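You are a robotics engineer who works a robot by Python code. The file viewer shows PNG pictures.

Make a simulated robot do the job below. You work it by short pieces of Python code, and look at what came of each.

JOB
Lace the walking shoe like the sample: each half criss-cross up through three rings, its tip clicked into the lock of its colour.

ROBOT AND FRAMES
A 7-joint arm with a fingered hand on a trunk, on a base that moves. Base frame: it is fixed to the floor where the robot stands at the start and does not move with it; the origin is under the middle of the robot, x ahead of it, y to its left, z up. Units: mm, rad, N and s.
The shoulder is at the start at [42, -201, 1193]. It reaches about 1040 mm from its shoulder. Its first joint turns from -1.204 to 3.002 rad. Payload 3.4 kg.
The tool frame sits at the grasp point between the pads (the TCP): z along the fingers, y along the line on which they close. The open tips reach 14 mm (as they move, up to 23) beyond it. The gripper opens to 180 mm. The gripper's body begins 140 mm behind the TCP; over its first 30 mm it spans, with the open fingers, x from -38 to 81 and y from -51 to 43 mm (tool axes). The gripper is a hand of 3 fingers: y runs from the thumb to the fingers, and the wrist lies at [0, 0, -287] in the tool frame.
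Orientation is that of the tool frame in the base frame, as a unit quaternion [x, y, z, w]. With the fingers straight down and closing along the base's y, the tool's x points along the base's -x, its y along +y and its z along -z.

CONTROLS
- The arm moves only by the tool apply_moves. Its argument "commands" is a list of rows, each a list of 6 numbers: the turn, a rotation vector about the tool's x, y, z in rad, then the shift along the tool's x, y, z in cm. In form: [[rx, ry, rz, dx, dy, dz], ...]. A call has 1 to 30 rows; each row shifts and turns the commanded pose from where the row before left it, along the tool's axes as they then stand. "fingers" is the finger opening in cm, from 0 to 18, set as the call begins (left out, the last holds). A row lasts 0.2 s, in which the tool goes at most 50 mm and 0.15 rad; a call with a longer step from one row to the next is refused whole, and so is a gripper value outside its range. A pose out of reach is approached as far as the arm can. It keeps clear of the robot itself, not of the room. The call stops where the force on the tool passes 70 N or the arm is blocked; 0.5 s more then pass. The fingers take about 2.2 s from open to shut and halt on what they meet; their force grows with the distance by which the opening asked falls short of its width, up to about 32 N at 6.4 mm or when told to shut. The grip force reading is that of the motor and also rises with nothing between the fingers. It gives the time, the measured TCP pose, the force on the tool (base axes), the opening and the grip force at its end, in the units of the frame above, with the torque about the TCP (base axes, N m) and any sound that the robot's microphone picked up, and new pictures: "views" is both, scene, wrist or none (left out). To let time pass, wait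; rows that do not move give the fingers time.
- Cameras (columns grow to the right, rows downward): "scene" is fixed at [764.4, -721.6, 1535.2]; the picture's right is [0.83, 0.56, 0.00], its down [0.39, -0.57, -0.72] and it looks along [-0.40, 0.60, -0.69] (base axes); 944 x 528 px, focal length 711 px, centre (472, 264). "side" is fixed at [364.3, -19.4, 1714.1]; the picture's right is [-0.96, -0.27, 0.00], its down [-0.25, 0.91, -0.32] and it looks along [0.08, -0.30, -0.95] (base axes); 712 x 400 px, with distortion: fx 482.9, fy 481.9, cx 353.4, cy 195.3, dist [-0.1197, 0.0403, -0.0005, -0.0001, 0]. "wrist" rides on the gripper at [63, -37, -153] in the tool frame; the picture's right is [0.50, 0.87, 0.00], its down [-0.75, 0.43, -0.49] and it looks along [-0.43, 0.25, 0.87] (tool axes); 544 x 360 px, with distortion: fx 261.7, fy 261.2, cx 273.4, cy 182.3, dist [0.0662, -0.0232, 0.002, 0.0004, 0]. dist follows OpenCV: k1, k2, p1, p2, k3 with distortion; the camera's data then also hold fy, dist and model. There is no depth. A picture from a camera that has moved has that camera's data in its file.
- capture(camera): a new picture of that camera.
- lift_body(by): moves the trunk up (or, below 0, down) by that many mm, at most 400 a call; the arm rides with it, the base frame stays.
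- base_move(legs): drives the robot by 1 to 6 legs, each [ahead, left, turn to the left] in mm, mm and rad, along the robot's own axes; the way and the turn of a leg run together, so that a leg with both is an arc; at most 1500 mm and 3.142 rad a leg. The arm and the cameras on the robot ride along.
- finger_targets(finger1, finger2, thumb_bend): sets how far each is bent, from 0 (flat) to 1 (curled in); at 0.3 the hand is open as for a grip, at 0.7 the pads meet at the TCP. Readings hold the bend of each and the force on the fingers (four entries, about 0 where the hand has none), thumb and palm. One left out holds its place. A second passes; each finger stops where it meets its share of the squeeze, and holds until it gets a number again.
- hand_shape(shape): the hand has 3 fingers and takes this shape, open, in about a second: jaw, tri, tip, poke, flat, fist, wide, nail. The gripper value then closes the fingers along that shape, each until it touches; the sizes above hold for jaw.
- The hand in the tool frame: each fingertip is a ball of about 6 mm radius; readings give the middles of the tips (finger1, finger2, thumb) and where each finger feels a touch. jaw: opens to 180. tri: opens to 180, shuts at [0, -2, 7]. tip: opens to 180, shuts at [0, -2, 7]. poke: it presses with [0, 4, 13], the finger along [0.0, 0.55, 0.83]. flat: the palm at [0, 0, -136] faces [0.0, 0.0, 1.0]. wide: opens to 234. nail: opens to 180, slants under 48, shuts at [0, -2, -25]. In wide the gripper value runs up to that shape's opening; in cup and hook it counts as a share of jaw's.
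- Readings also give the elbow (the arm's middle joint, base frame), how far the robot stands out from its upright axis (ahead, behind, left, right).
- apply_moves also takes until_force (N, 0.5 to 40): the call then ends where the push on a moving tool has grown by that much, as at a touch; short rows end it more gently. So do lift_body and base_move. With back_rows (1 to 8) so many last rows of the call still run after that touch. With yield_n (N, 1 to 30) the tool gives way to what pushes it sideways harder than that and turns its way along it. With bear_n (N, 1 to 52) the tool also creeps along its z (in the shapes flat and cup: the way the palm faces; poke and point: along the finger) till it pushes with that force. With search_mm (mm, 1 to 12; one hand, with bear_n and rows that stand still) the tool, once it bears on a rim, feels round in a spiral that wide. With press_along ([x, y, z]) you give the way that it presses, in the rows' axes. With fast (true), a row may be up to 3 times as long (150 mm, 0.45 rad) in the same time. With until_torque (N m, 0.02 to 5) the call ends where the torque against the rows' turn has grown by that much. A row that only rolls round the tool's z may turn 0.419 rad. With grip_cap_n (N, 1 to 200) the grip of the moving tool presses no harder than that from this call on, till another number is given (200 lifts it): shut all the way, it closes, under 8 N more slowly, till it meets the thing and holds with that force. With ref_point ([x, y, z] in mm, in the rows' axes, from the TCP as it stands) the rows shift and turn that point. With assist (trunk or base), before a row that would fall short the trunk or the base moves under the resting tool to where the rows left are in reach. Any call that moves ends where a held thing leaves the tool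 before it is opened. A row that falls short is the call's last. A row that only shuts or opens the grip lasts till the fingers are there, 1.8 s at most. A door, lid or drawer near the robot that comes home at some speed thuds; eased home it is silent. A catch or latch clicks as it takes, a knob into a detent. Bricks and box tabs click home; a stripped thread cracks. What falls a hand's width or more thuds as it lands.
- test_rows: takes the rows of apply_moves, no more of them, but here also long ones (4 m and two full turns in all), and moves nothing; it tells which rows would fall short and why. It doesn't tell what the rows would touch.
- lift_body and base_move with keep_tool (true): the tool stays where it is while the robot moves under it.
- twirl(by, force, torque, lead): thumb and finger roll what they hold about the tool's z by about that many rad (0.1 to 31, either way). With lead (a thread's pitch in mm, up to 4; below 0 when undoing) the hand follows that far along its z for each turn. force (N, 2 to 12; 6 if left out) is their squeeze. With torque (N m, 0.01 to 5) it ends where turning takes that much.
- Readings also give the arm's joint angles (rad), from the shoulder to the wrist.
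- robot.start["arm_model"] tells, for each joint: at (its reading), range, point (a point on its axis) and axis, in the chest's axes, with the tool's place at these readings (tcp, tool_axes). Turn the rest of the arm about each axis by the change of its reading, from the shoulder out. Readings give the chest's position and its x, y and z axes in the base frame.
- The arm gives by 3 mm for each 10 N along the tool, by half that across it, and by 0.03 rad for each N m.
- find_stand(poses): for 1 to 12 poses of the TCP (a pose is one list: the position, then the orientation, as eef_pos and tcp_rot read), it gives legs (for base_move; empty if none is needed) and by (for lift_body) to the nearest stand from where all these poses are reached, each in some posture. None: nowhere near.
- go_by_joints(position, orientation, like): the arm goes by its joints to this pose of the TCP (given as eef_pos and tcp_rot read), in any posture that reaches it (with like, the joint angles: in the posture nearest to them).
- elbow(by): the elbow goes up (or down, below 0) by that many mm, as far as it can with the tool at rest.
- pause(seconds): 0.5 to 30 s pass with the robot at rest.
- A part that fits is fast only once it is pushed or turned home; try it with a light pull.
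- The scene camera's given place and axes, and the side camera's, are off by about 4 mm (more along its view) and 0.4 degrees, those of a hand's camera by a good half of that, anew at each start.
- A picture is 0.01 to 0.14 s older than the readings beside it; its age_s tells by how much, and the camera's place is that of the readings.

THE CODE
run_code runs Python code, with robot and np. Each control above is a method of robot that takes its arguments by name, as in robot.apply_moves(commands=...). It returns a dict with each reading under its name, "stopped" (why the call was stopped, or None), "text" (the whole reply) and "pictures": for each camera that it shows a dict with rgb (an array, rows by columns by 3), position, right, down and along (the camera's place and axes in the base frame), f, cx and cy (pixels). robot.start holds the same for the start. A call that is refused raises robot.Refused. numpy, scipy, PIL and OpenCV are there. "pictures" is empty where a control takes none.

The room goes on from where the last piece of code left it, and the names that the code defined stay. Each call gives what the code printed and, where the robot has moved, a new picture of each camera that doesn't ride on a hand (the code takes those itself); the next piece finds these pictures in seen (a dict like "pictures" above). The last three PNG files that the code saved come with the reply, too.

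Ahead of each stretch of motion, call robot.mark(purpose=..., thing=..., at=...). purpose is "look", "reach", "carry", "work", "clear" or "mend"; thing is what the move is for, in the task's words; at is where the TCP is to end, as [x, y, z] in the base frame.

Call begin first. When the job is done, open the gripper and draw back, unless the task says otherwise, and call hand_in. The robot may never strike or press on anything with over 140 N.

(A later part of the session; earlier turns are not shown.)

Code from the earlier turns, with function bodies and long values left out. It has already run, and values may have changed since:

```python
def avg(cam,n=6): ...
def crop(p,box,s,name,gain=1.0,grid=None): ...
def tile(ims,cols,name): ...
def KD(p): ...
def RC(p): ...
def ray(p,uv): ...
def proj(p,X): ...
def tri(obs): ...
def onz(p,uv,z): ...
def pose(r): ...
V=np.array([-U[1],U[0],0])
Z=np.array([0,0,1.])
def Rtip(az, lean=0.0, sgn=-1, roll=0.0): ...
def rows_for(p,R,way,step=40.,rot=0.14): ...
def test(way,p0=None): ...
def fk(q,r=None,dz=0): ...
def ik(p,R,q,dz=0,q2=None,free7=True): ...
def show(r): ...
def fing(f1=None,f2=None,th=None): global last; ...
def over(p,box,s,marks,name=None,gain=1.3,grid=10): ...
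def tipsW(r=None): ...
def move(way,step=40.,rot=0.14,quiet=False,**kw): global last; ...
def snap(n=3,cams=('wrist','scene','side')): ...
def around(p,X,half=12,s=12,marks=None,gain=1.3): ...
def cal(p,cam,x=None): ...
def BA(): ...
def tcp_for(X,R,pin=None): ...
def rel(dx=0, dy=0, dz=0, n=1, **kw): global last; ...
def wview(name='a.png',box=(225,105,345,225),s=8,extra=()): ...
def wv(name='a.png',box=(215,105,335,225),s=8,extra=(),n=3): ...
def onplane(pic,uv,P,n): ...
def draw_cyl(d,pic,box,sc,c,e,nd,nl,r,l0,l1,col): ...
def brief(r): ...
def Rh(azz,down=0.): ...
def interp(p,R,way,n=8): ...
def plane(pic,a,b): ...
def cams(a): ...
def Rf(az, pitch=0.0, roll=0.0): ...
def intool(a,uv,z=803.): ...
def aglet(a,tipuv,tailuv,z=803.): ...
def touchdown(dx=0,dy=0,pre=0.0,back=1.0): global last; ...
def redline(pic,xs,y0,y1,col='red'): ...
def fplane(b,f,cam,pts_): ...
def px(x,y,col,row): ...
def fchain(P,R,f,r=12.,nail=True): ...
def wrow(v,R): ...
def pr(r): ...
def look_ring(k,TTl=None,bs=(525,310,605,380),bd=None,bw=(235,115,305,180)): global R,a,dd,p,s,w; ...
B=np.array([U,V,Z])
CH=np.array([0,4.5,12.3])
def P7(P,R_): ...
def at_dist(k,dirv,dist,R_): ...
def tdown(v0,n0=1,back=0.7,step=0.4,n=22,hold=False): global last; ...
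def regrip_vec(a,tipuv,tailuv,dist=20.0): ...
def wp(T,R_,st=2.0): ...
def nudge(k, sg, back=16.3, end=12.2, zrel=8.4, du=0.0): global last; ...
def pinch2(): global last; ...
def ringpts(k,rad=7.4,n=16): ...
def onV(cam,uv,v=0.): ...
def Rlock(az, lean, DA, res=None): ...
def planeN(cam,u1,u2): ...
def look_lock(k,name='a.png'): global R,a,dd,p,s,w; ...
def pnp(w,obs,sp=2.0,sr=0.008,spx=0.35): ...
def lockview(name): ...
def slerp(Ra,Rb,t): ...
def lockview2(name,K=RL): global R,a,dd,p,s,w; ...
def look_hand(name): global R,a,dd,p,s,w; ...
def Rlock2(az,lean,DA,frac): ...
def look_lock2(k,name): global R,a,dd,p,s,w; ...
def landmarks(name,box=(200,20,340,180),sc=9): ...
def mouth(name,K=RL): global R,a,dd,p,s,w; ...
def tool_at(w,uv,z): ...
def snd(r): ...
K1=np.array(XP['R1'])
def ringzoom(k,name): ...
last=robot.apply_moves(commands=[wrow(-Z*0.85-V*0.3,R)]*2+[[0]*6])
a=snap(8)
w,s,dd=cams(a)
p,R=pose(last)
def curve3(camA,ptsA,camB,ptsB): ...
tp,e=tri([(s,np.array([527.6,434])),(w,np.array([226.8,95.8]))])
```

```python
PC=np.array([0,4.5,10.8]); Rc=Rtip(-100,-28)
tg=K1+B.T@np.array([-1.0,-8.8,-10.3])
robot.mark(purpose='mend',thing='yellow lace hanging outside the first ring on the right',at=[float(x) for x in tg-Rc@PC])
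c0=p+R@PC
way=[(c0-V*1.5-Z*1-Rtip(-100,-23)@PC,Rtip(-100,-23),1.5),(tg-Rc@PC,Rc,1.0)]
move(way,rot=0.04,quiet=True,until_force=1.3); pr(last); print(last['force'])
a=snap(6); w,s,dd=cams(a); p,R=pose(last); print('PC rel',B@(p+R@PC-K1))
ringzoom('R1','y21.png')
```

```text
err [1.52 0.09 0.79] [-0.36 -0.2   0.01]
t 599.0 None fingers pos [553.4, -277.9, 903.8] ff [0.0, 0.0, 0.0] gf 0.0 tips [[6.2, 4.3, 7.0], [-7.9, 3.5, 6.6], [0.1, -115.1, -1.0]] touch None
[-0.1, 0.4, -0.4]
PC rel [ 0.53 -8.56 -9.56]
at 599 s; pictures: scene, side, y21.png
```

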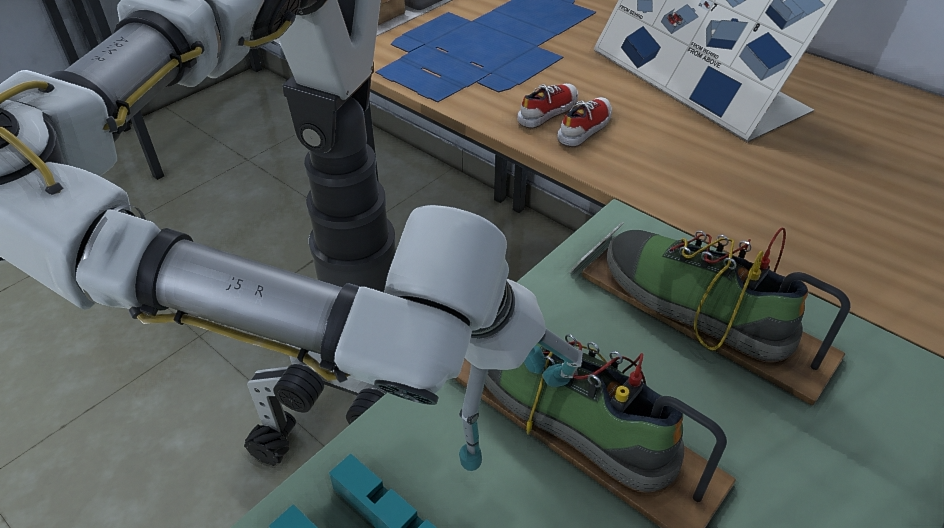

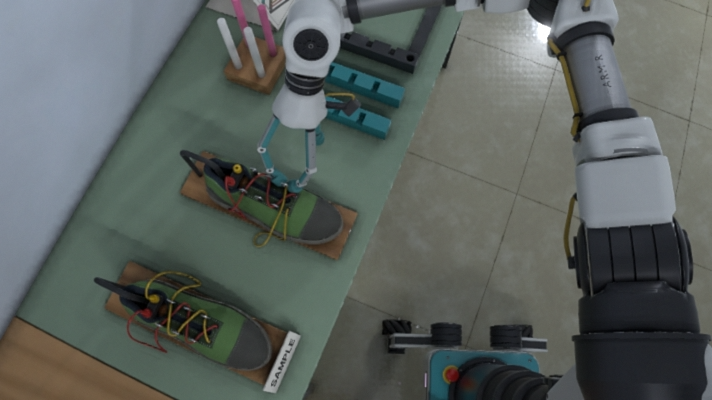

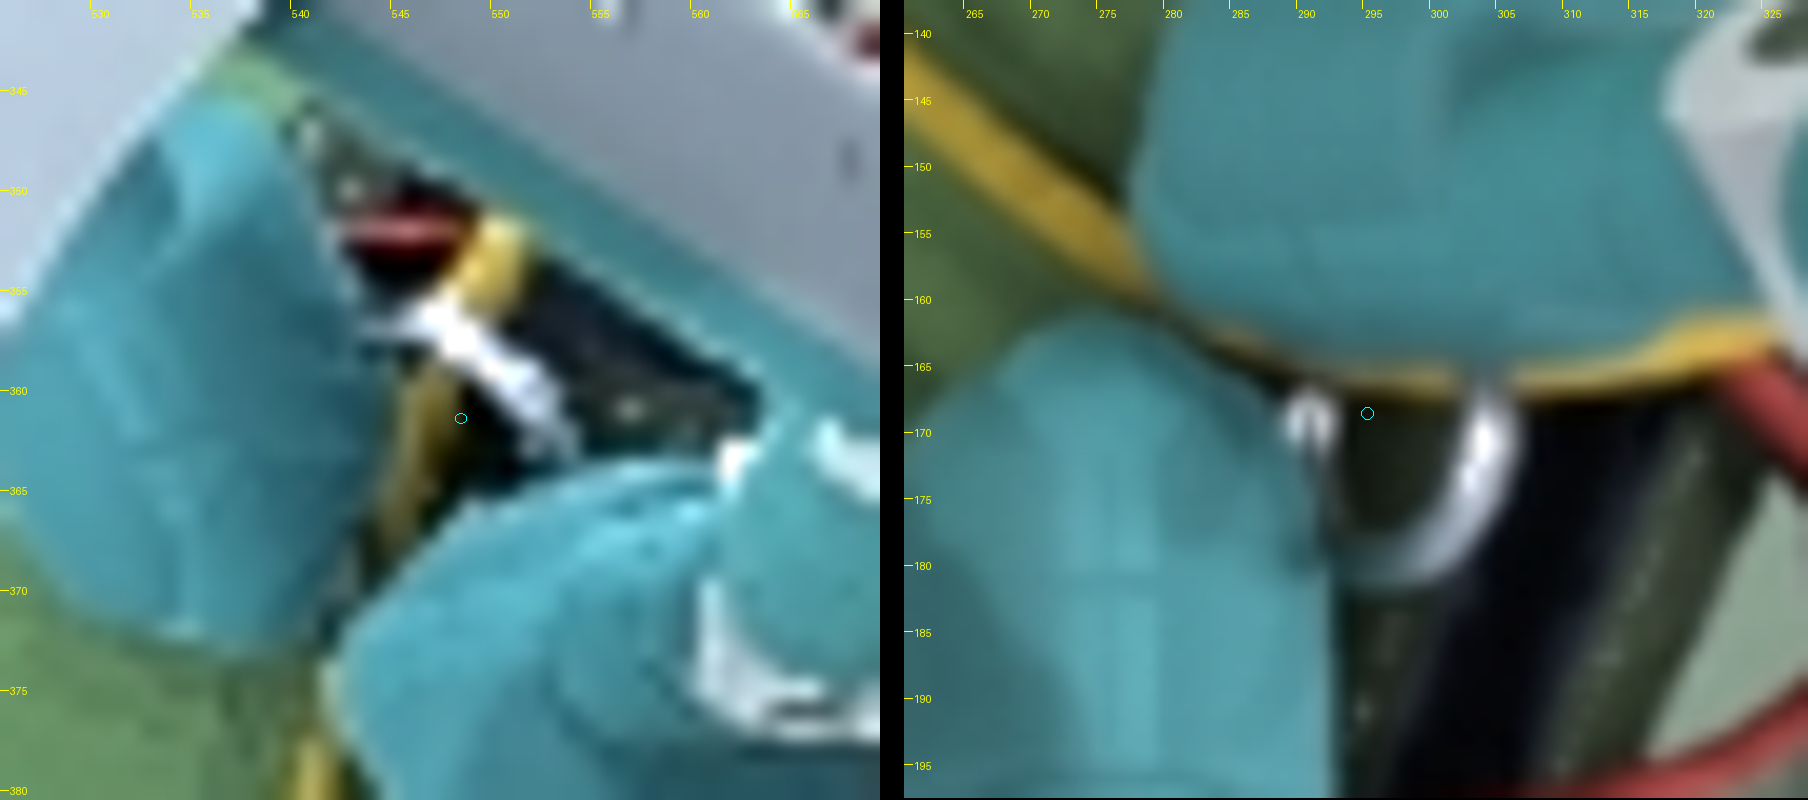

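```python
last=robot.apply_moves(commands=[wrow(-Z*0.5,R)]*2,until_force=1.2); pr(last)
last=robot.finger_targets(finger1=0.732,finger2=0.732); pr(last); print(last['force'])
a=snap(6); w,s,dd=cams(a); p,R=pose(last); print('PC rel',B@(p+R@PC-K1))
ringzoom('R1','y22.png')
```

```text
t 599.5 None fingers pos [551.9, -277.5, 903.3] ff [0.0, 0.0, 0.0] gf 0.1 tips [[6.2, 4.3, 7.0], [-7.9, 3.5, 6.6], [0.1, -115.1, -1.0]] touch None
t 600.4 None fingers pos [551.9, -277.4, 903.4] ff [0.1, 0.1, 0.0] gf 0.1 tips [[5.1, 1.2, 5.8], [-5.6, 1.1, 6.2], [0.1, -115.1, -1.0]] touch None
[-0.1, -0.3, -0.5]
PC rel [-1.04 -8.24 -9.95]
at 600 s; pictures: scene, side, y22.png
```

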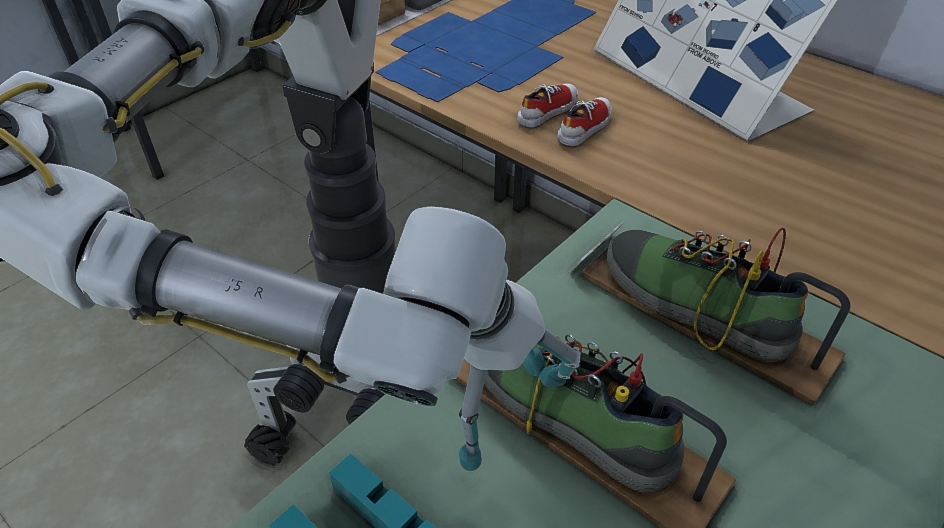

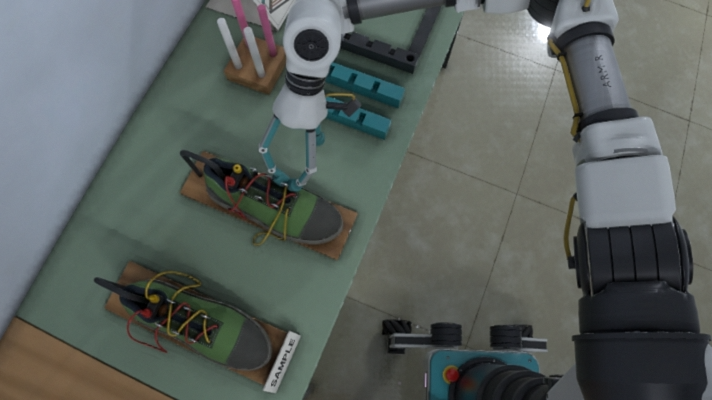

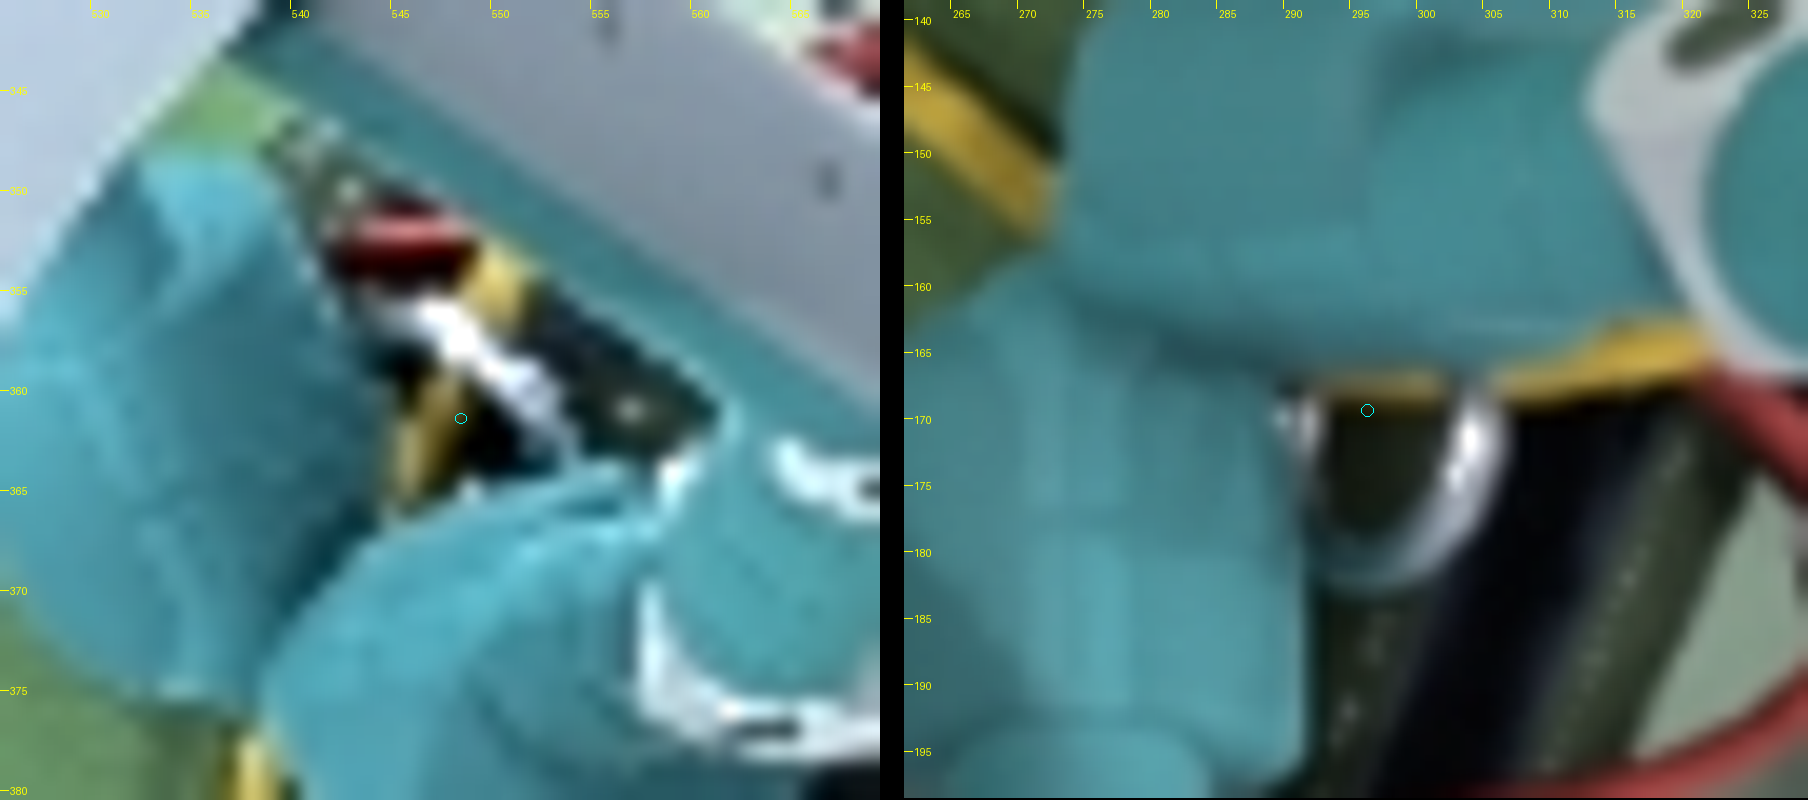

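```python
last=robot.finger_targets(finger1=0.69,finger2=0.69); pr(last)
BC=np.array([0,2.5,7.]); Rc=Rtip(-99,-35)
tg=K1+B.T@np.array([-0.8,-8.4,-11.2])
p,R=pose(last); print('BC now',B@(p+R@BC-K1))
move([(tg-V*2.5+Z*0.8-Rc@BC,Rc,1.2),(tg-Rc@BC,Rc,0.6)],rot=0.03,quiet=True,until_force=1.3); pr(last); print(last['force'])
a=snap(6); w,s,dd=cams(a); p,R=pose(last); print('BC rel',B@(p+R@BC-K1))
ringzoom('R1','y23.png')
```

```text
t 601.3 None fingers pos [551.9, -277.4, 903.4] ff [0.1, 0.0, 0.0] gf 0.1 tips [[8.6, 3.7, 7.0], [-6.7, 3.6, 6.8], [0.1, -115.1, -1.0]] touch None
BC now [ -1.22 -11.77  -7.52]
  err [ 1.55 -0.5  -1.69] [-0.1  -0.07  0.08]
t 603.9 None fingers pos [554.3, -275.2, 897.3] ff [0.2, 0.1, 0.0] gf 0.3 tips [[8.6, 3.7, 7.0], [-6.7, 3.6, 6.8], [0.1, -115.1, -1.0]] touch [[4.0, 8.1, 10.5], None, None]
[0.2, -0.3, 0.3]
BC rel [  0.8   -8.71 -12.9 ]
at 604 s; pictures: scene, side, y23.png
```

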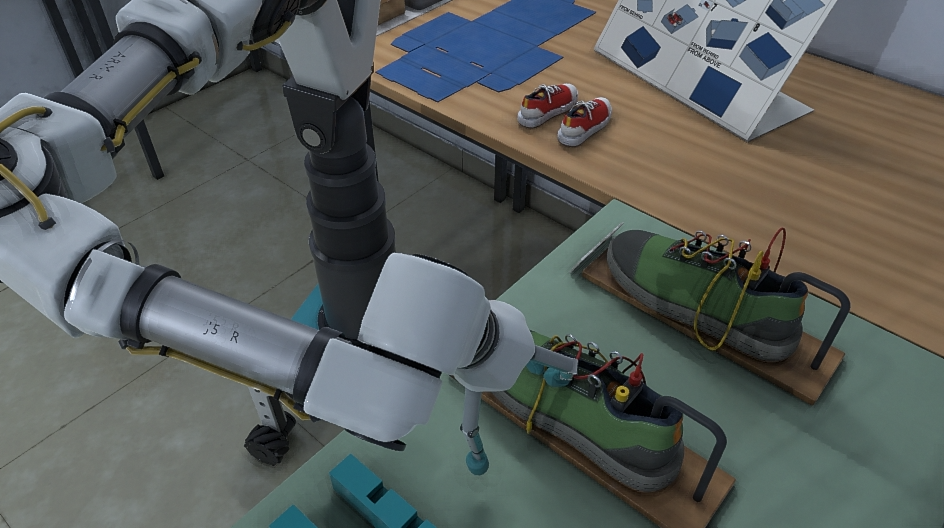

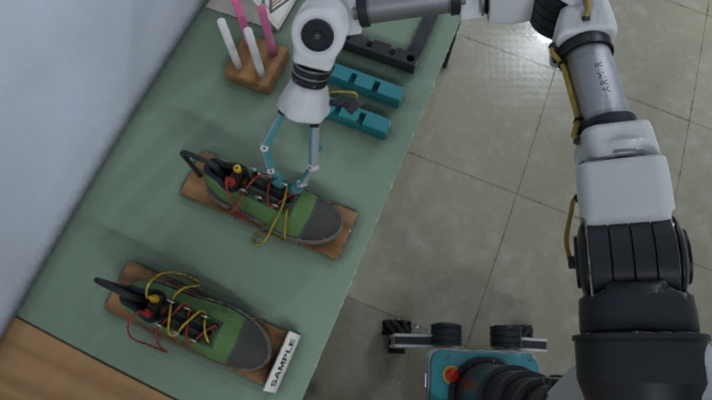

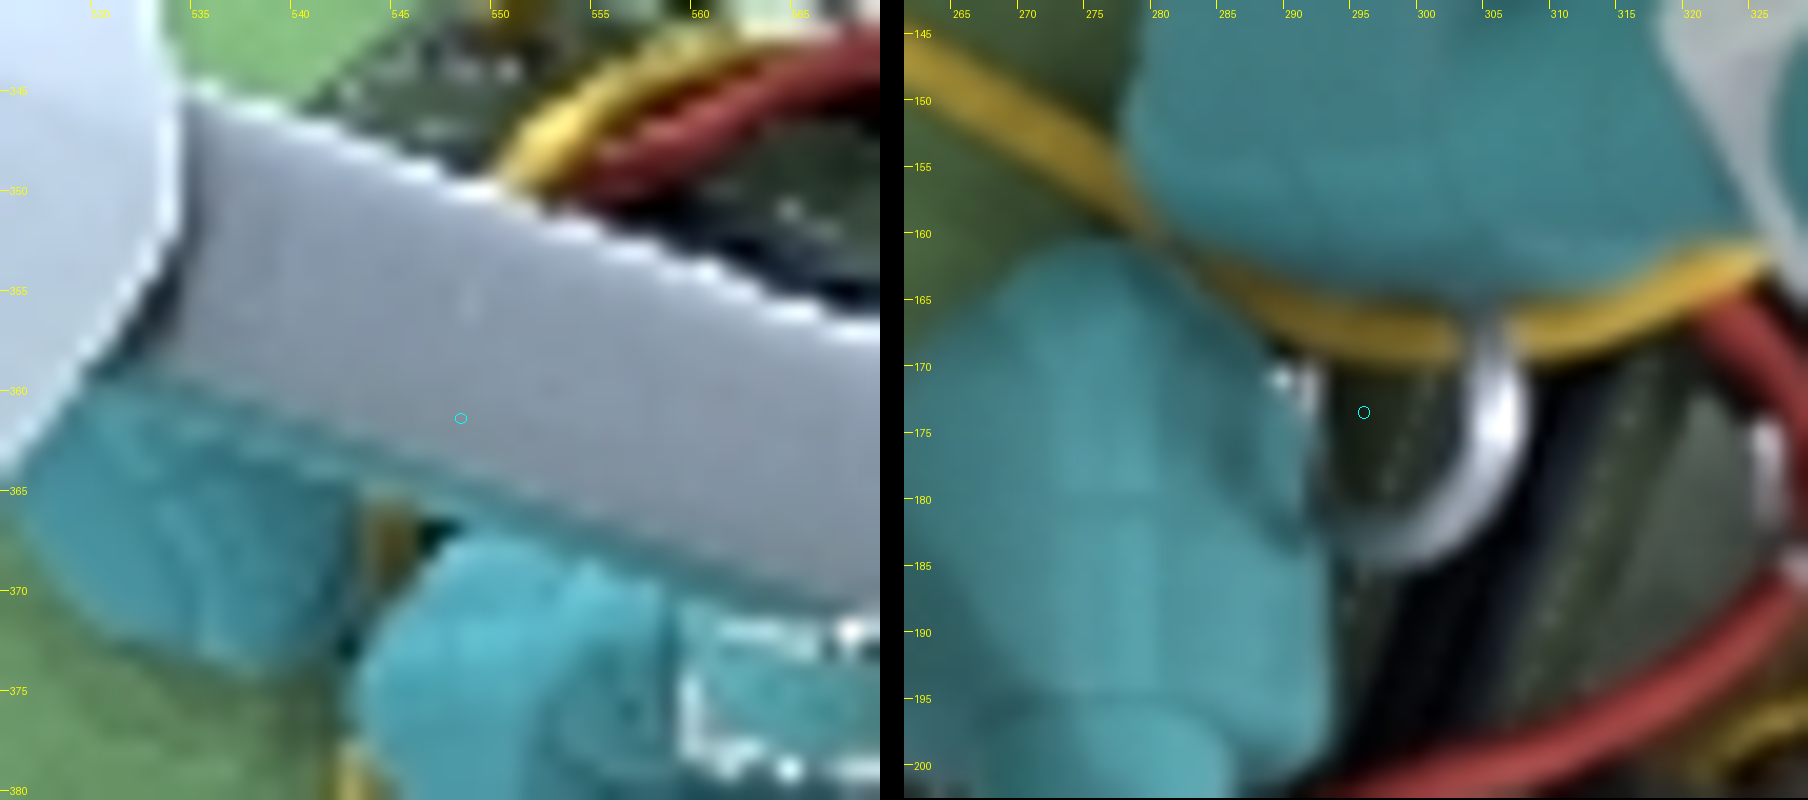

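```python
last=robot.finger_targets(finger1=0.722,finger2=0.722); pr(last); print(last['force'])
a=snap(6); w,s,dd=cams(a); p,R=pose(last); print('BC rel',B@(p+R@BC-K1))
ringzoom('R1','y24.png')
```

```text
t 605.0 None fingers pos [552.8, -276.7, 898.5] ff [3.4, 2.8, 0.0] gf 2.8 tips [[7.6, 2.1, 8.0], [-5.5, 2.8, 7.0], [0.1, -115.1, -1.0]] touch [[3.4, 6.0, 14.7], [-4.1, 6.0, 13.6], None]
[0.0, -0.3, 0.9]
BC rel [ -0.5  -10.38 -11.7 ]
at 605 s; pictures: scene, side, y24.png
```

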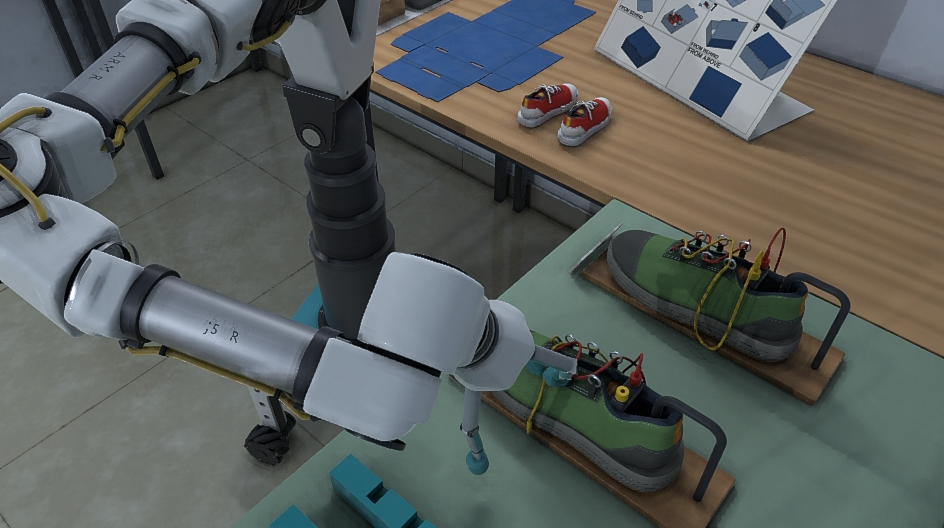

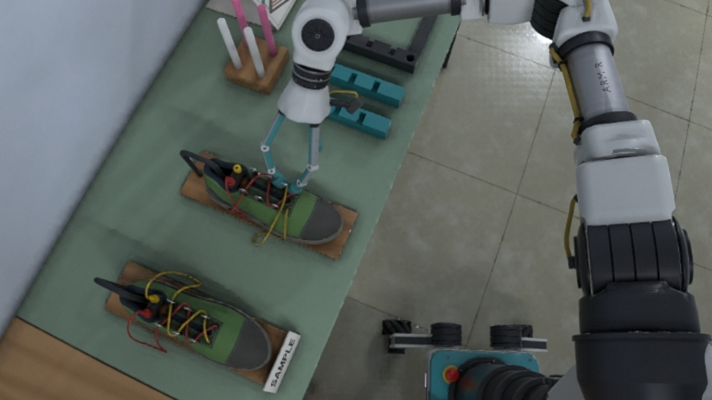

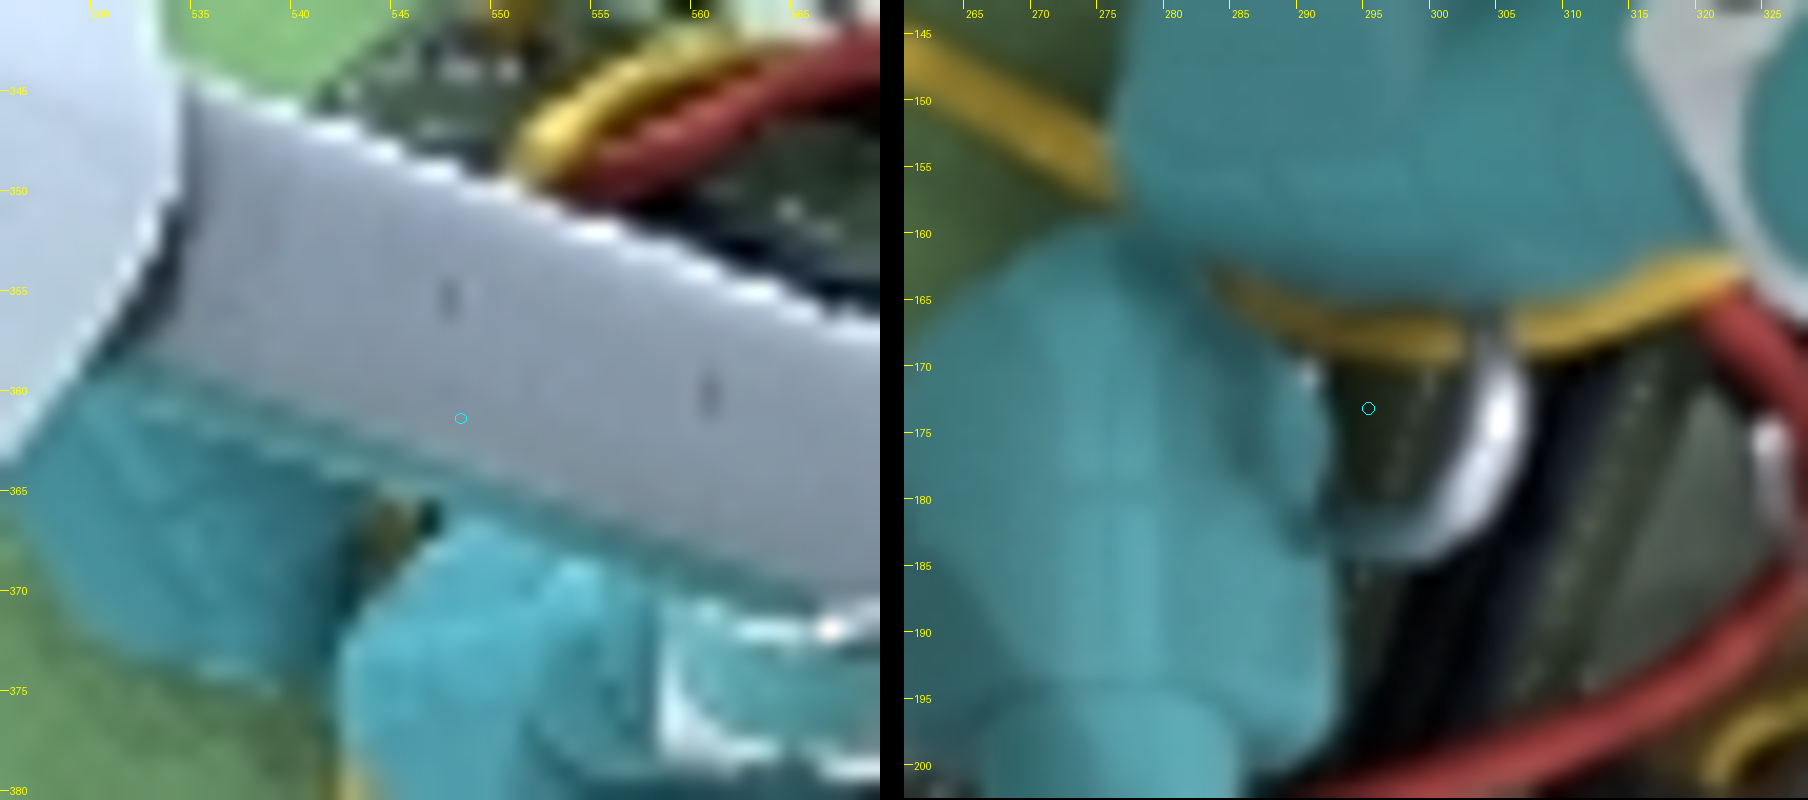

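```python
p,R=pose(last)
last=robot.apply_moves(commands=[wrow(-V*0.8+Z*0.5,R)]*4+[[0]*6]*2); pr(last); print(last['force'])
last=robot.apply_moves(commands=[wrow(-V*2.5+Z*1.5,R)]*4); pr(last); print(last['force'])
a=snap(6); w,s,dd=cams(a); p,R=pose(last); print('BC rel',B@(p+R@BC-K1))
tile([crop(a['scene'],(505,345,585,440),9,None,1.5,10),crop(a['wrist'],(215,105,335,200),9,None,1.5,10)],2,'y25.png')
```

```text
t 606.6 stopped in row 6: the held thing left the tool; the commanded pose is now the measured one fingers pos [552.4, -278.5, 900.5] ff [0.1, 0.0, 0.0] gf 0.0 tips [[3.6, 3.0, 6.8], [-5.3, 2.0, 5.8], [0.1, -115.1, -1.0]] touch None
[-0.7, -0.6, -0.1]
t 607.9 None fingers pos [551.3, -287.9, 906.4] ff [0.0, 0.0, 0.0] gf 0.1 tips [[3.6, 3.0, 6.8], [-5.3, 2.0, 5.8], [0.1, -115.1, -1.0]] touch None
[0.4, 1.2, 0.7]
BC rel [ -0.62 -21.68  -3.8 ]
at 608 s; pictures: scene, side
```

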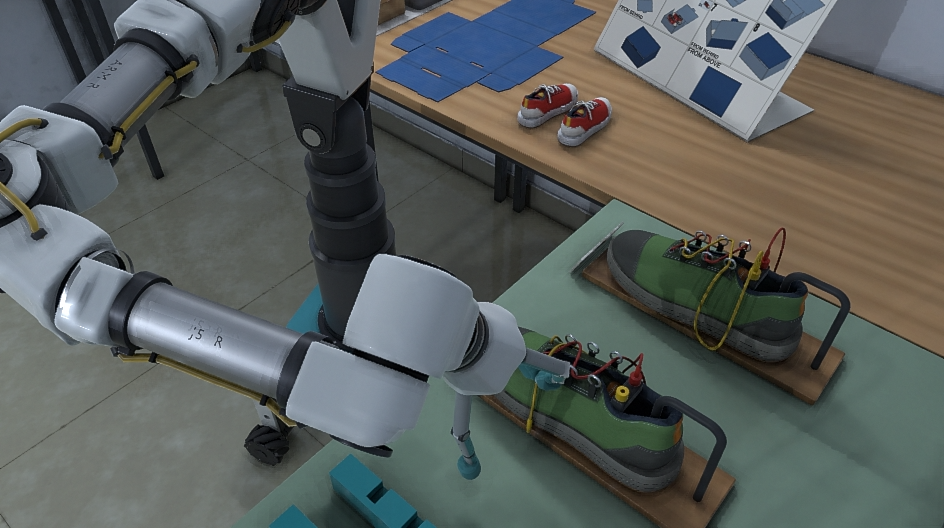

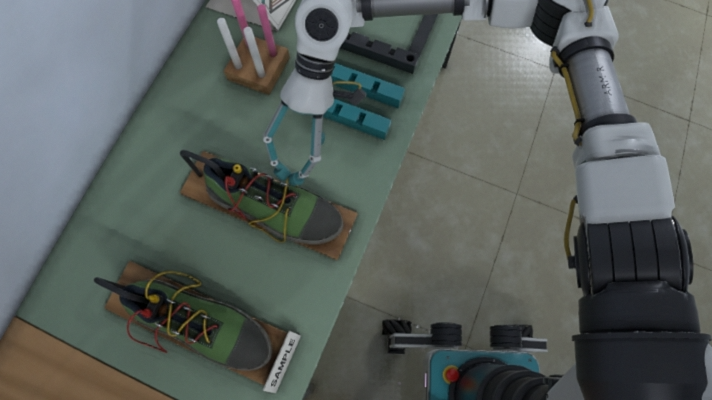

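View /workdir/runs/start0/y25.png

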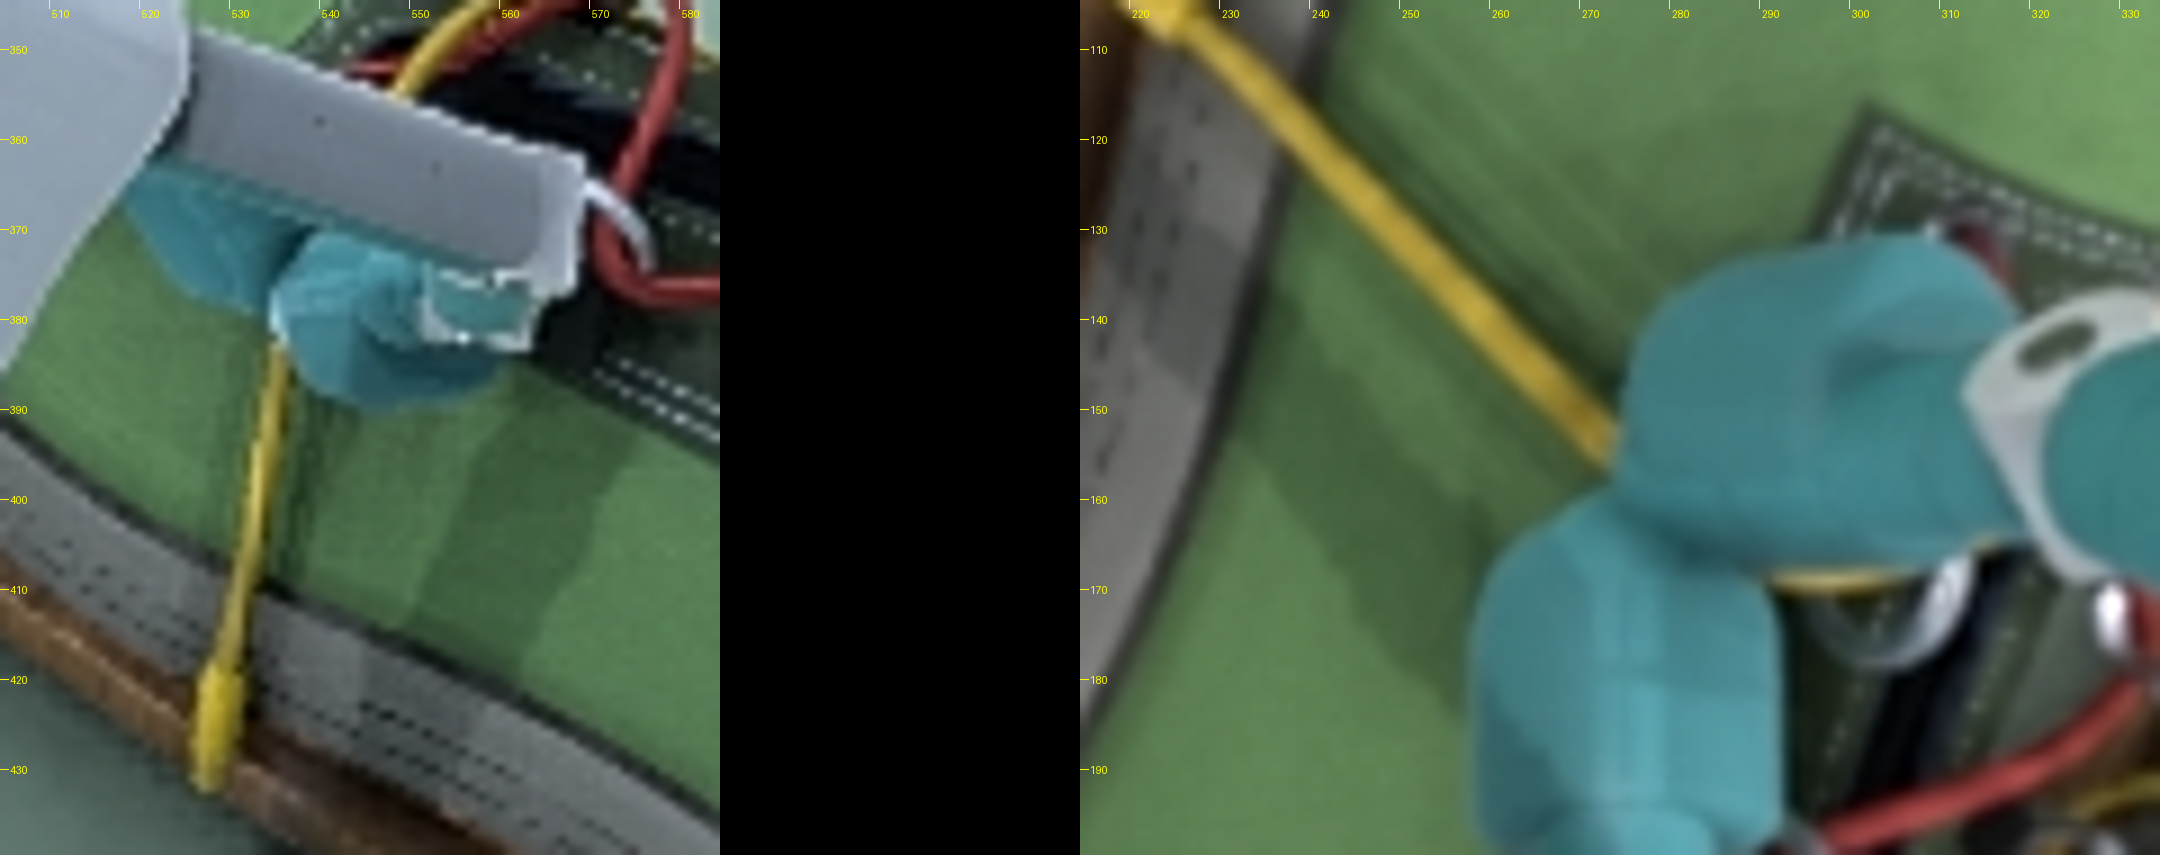

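```python
dirv=B.T@np.array([0.2,-0.58,0.79]); dirv/=np.linalg.norm(dirv)
Rh=Rtip(-95,-22)
def hk(dist,R_=None,dv=None): 
    R_=Rh if R_ is None else R_; dv=dirv if dv is None else dv
    return K1+dv*dist-R_@BC
robot.mark(purpose='work',thing='draw the yellow lace through the first ring on the right',at=[float(x) for x in hk(290)])
way=[(K1+B.T@np.array([3,-42,18])-Rtip(-98,-32)@BC,Rtip(-98,-32),8),(K1+B.T@np.array([14,-66,60])-Rtip(-96,-26)@BC,Rtip(-96,-26),12),(hk(195),Rh,15)]
test(way+[(hk(295),Rh)])
move(way,quiet=True); pr(last); print(last['force'])
a=snap(6); w,s,dd=cams(a); p,R=pose(last)
tile([crop(a['side'],(225,90,345,260),5.5,None,1.5,10),crop(a['wrist'],(150,0,450,300),3.1,None,1.3,20)],2,'y26.png')
```

```text
every row is in reach
fingertips at the last pose, as now bent (base frame): [[588.0, -438.0, 1140.0], [598.0, -440.0, 1141.0], [582.0, -550.0, 1103.0]]
  err [ 0.68 -1.6   0.94] [-0.08 -0.16 -0.17]
t 612.1 None fingers pos [580.6, -384.0, 1066.4] ff [0.0, 0.0, 0.0] gf 0.1 tips [[3.6, 3.0, 6.8], [-5.3, 2.0, 5.8], [0.1, -115.1, -1.0]] touch None
[0.4, 0.2, 0.1]
at 613 s; pictures: scene, side, y26.png
```

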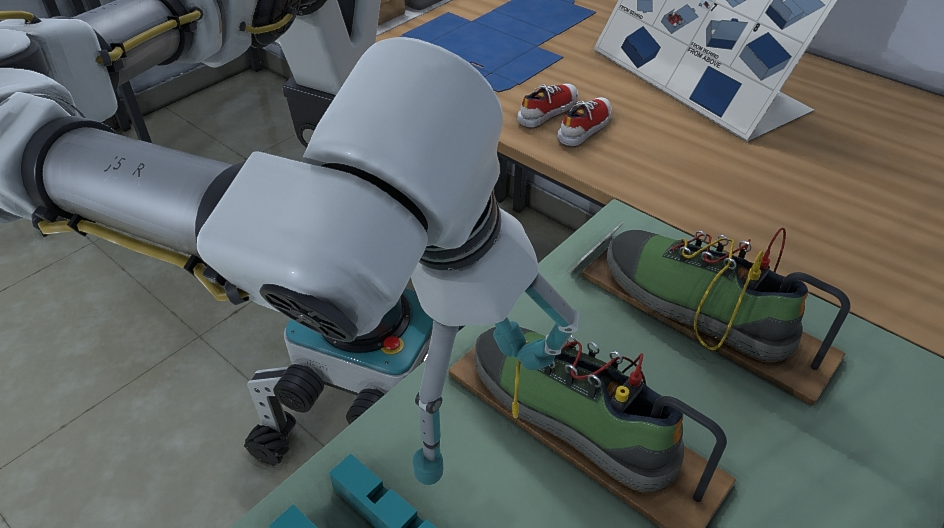

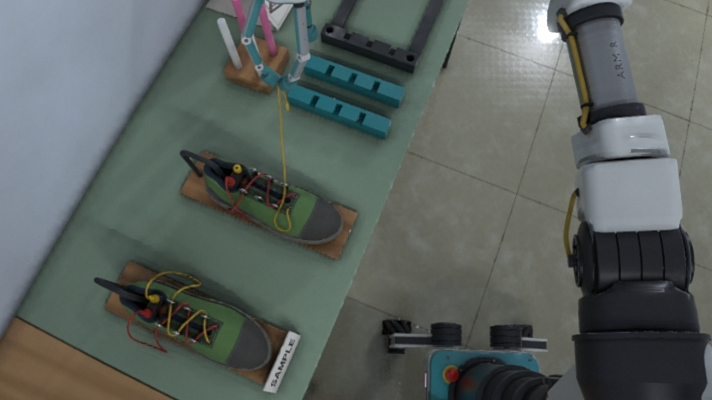

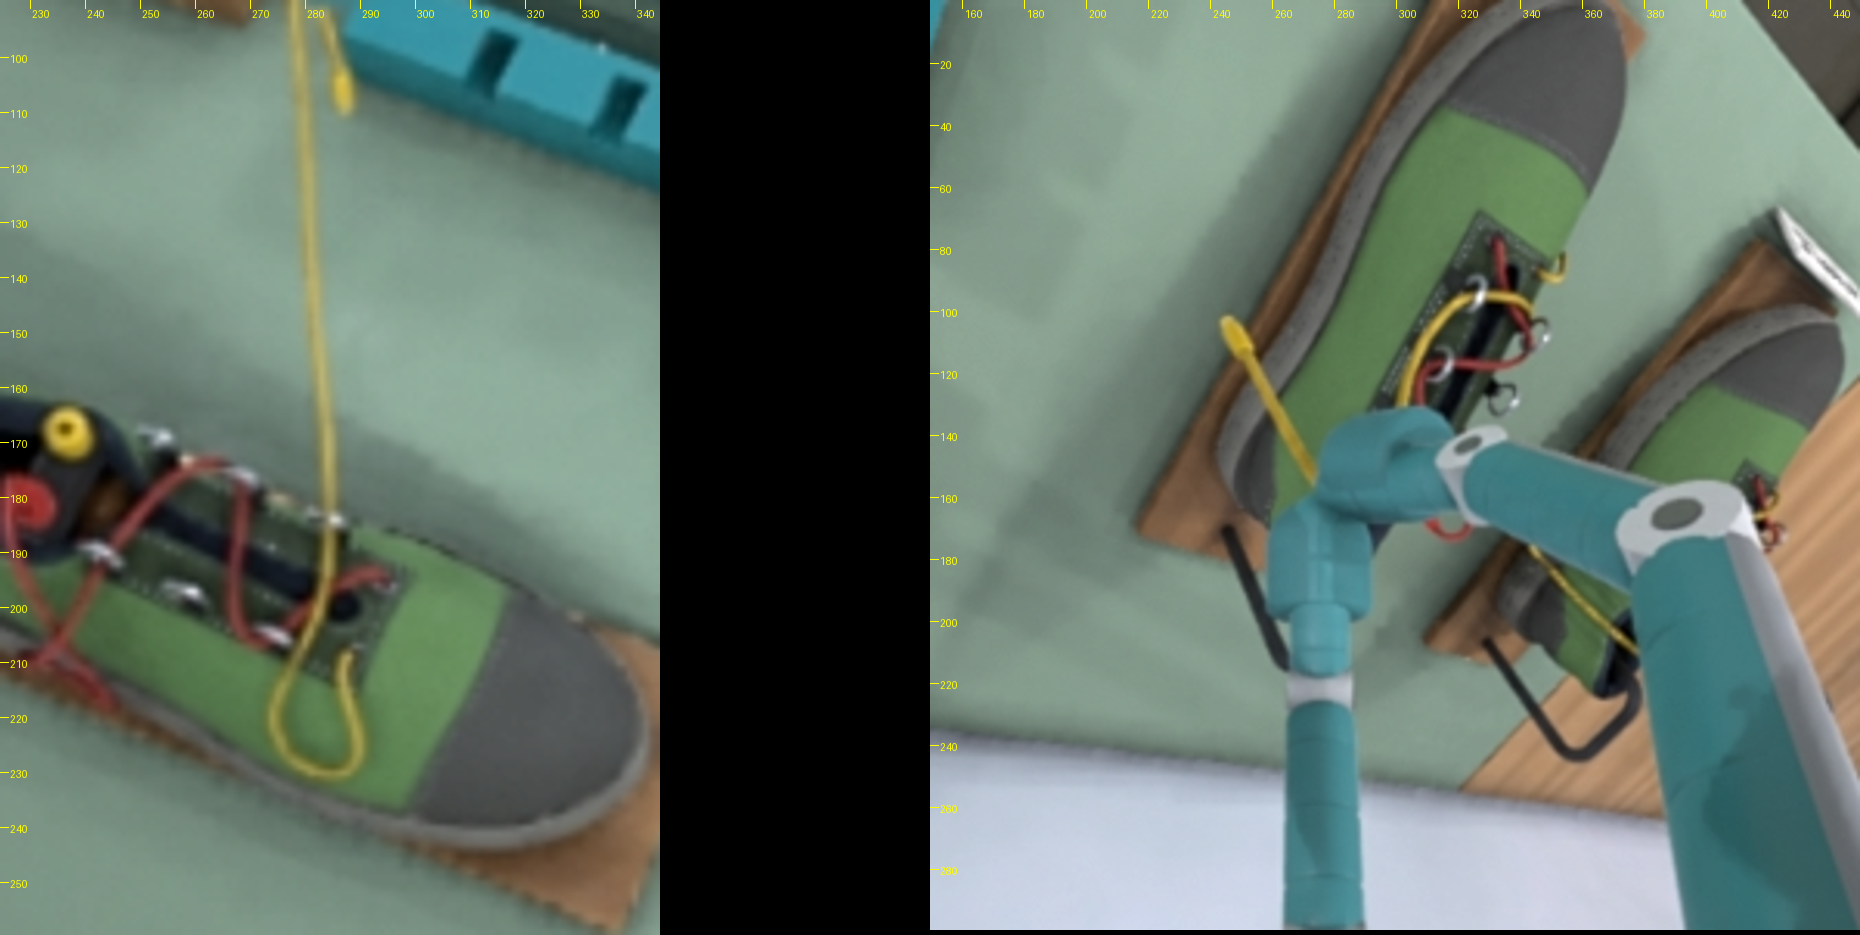

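```python
tp,e=tri([(s,np.array([516,418.5])),(dd,np.array([287.3,110]))]); print('tip',tp,e); hkp=p+R@BC; print('hook',hkp,'hang',np.linalg.norm(tp-hkp),'dist',np.linalg.norm(hkp-K1))
```

```text
tip [ 581.93 -377.32  960.85] [array([-0.3 , -0.02]), array([-0.16,  0.03])]
hook [ 581.06 -379.09 1060.84] hang 100.00539400916894 dist 196.8010235254954
at 613 s; pictures: none, as the robot has not moved
```

```python
move([(hk(275),Rh,15)],quiet=True)
move([(hk(298),Rh,4)],quiet=True,until_force=0.9); pr(last); print(last['force'])
a=snap(6); w,s,dd=cams(a); p,R=pose(last)
tile([crop(a['side'],(235,150,325,240),9,None,1.5,10),crop(a['wrist'],(230,50,380,200),5.4,None,1.3,20)],2,'y27.png')
```

```text
err [-0.21  0.9  -0.74] [ 0.16 -0.12  0.19]
  err [-0.24 -0.7   0.79] [ 0.17 -0.04 -0.26]
t 616.7 None fingers pos [592.8, -444.9, 1147.6] ff [0.0, 0.1, 0.0] gf 0.1 tips [[3.6, 3.0, 6.8], [-5.3, 2.0, 5.8], [0.1, -115.1, -1.0]] touch None
[-1.0, 0.8, -0.4]
at 617 s; pictures: scene, side, y27.png
```

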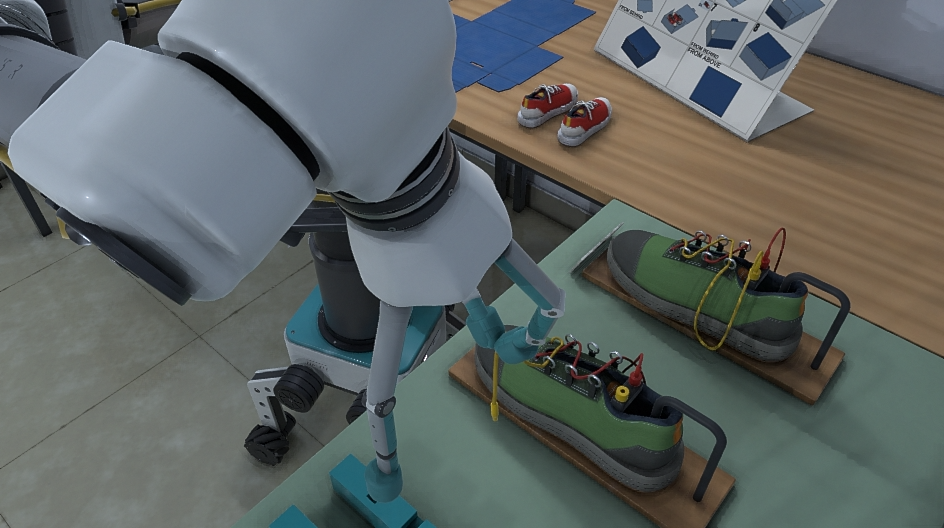

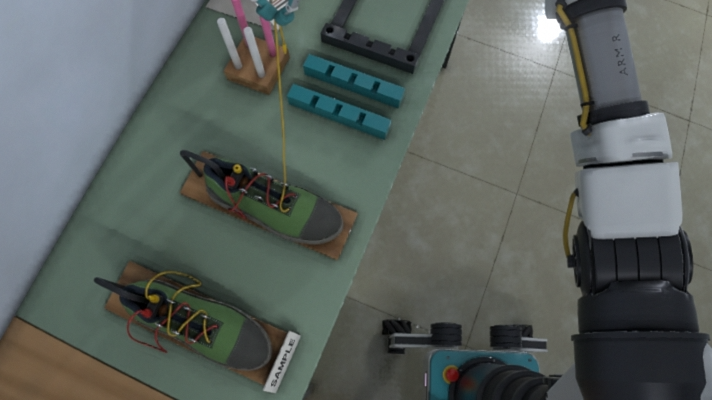

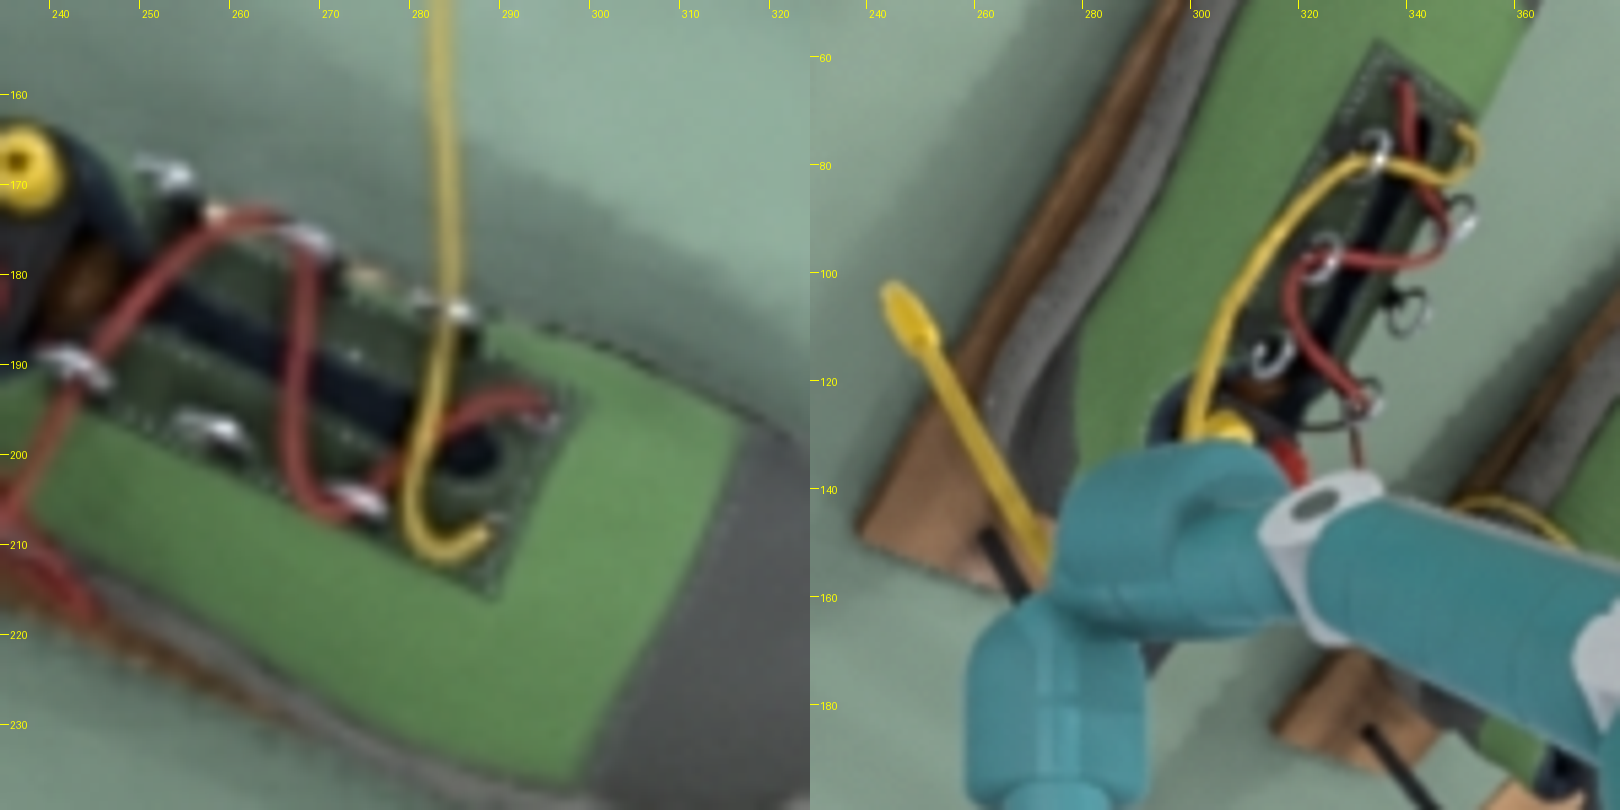

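```python
def hang():
    im=a['scene']['rgb'].astype(float); hkp=p+R@BC; 
    u0=proj(s,hkp-Z*40); u1=proj(s,hkp-Z*120)
    x0,x1=int(min(u0[0],u1[0])-10),int(max(u0[0],u1[0])+10); y0,y1=int(u0[1]),min(527,int(u1[1]))
    sub=im[y0:y1,x0:x1]; m=(sub[...,0]>1.05*sub[...,1])&(sub[...,1]>2.2*sub[...,2])&(sub[...,0]>70)
    yy=np.where(m.any(1))[0].max()+y0
    hs=np.arange(20,140,0.5); k=np.argmin([abs(proj(s,hkp-Z*h)[1]-yy-0.5) for h in hs]); return hs[k]
print('hang',hang())
move([(hk(323),Rh,4)],quiet=True,until_force=1.0); pr(last); print(last['force'])
a=snap(6); w,s,dd=cams(a); p,R=pose(last); print('hang',hang(),np.linalg.norm(p+R@BC-K1))
tile([crop(a['side'],(235,150,325,240),9,None,1.5,10),crop(a['wrist'],(230,50,380,200),5.4,None,1.3,20)],2,'y28.png')
```

```text
hang 96.0
  err [-0.02 -0.2  -1.05] [-0.18  0.23  0.26]
t 618.9 None fingers pos [596.2, -459.4, 1165.5] ff [0.0, 0.0, 0.1] gf 0.0 tips [[3.6, 3.0, 6.8], [-5.3, 2.0, 5.8], [0.1, -115.1, -1.0]] touch None
[-0.8, 0.5, -0.5]
hang 95.5 322.2813984746123
at 620 s; pictures: scene, side, y28.png
```

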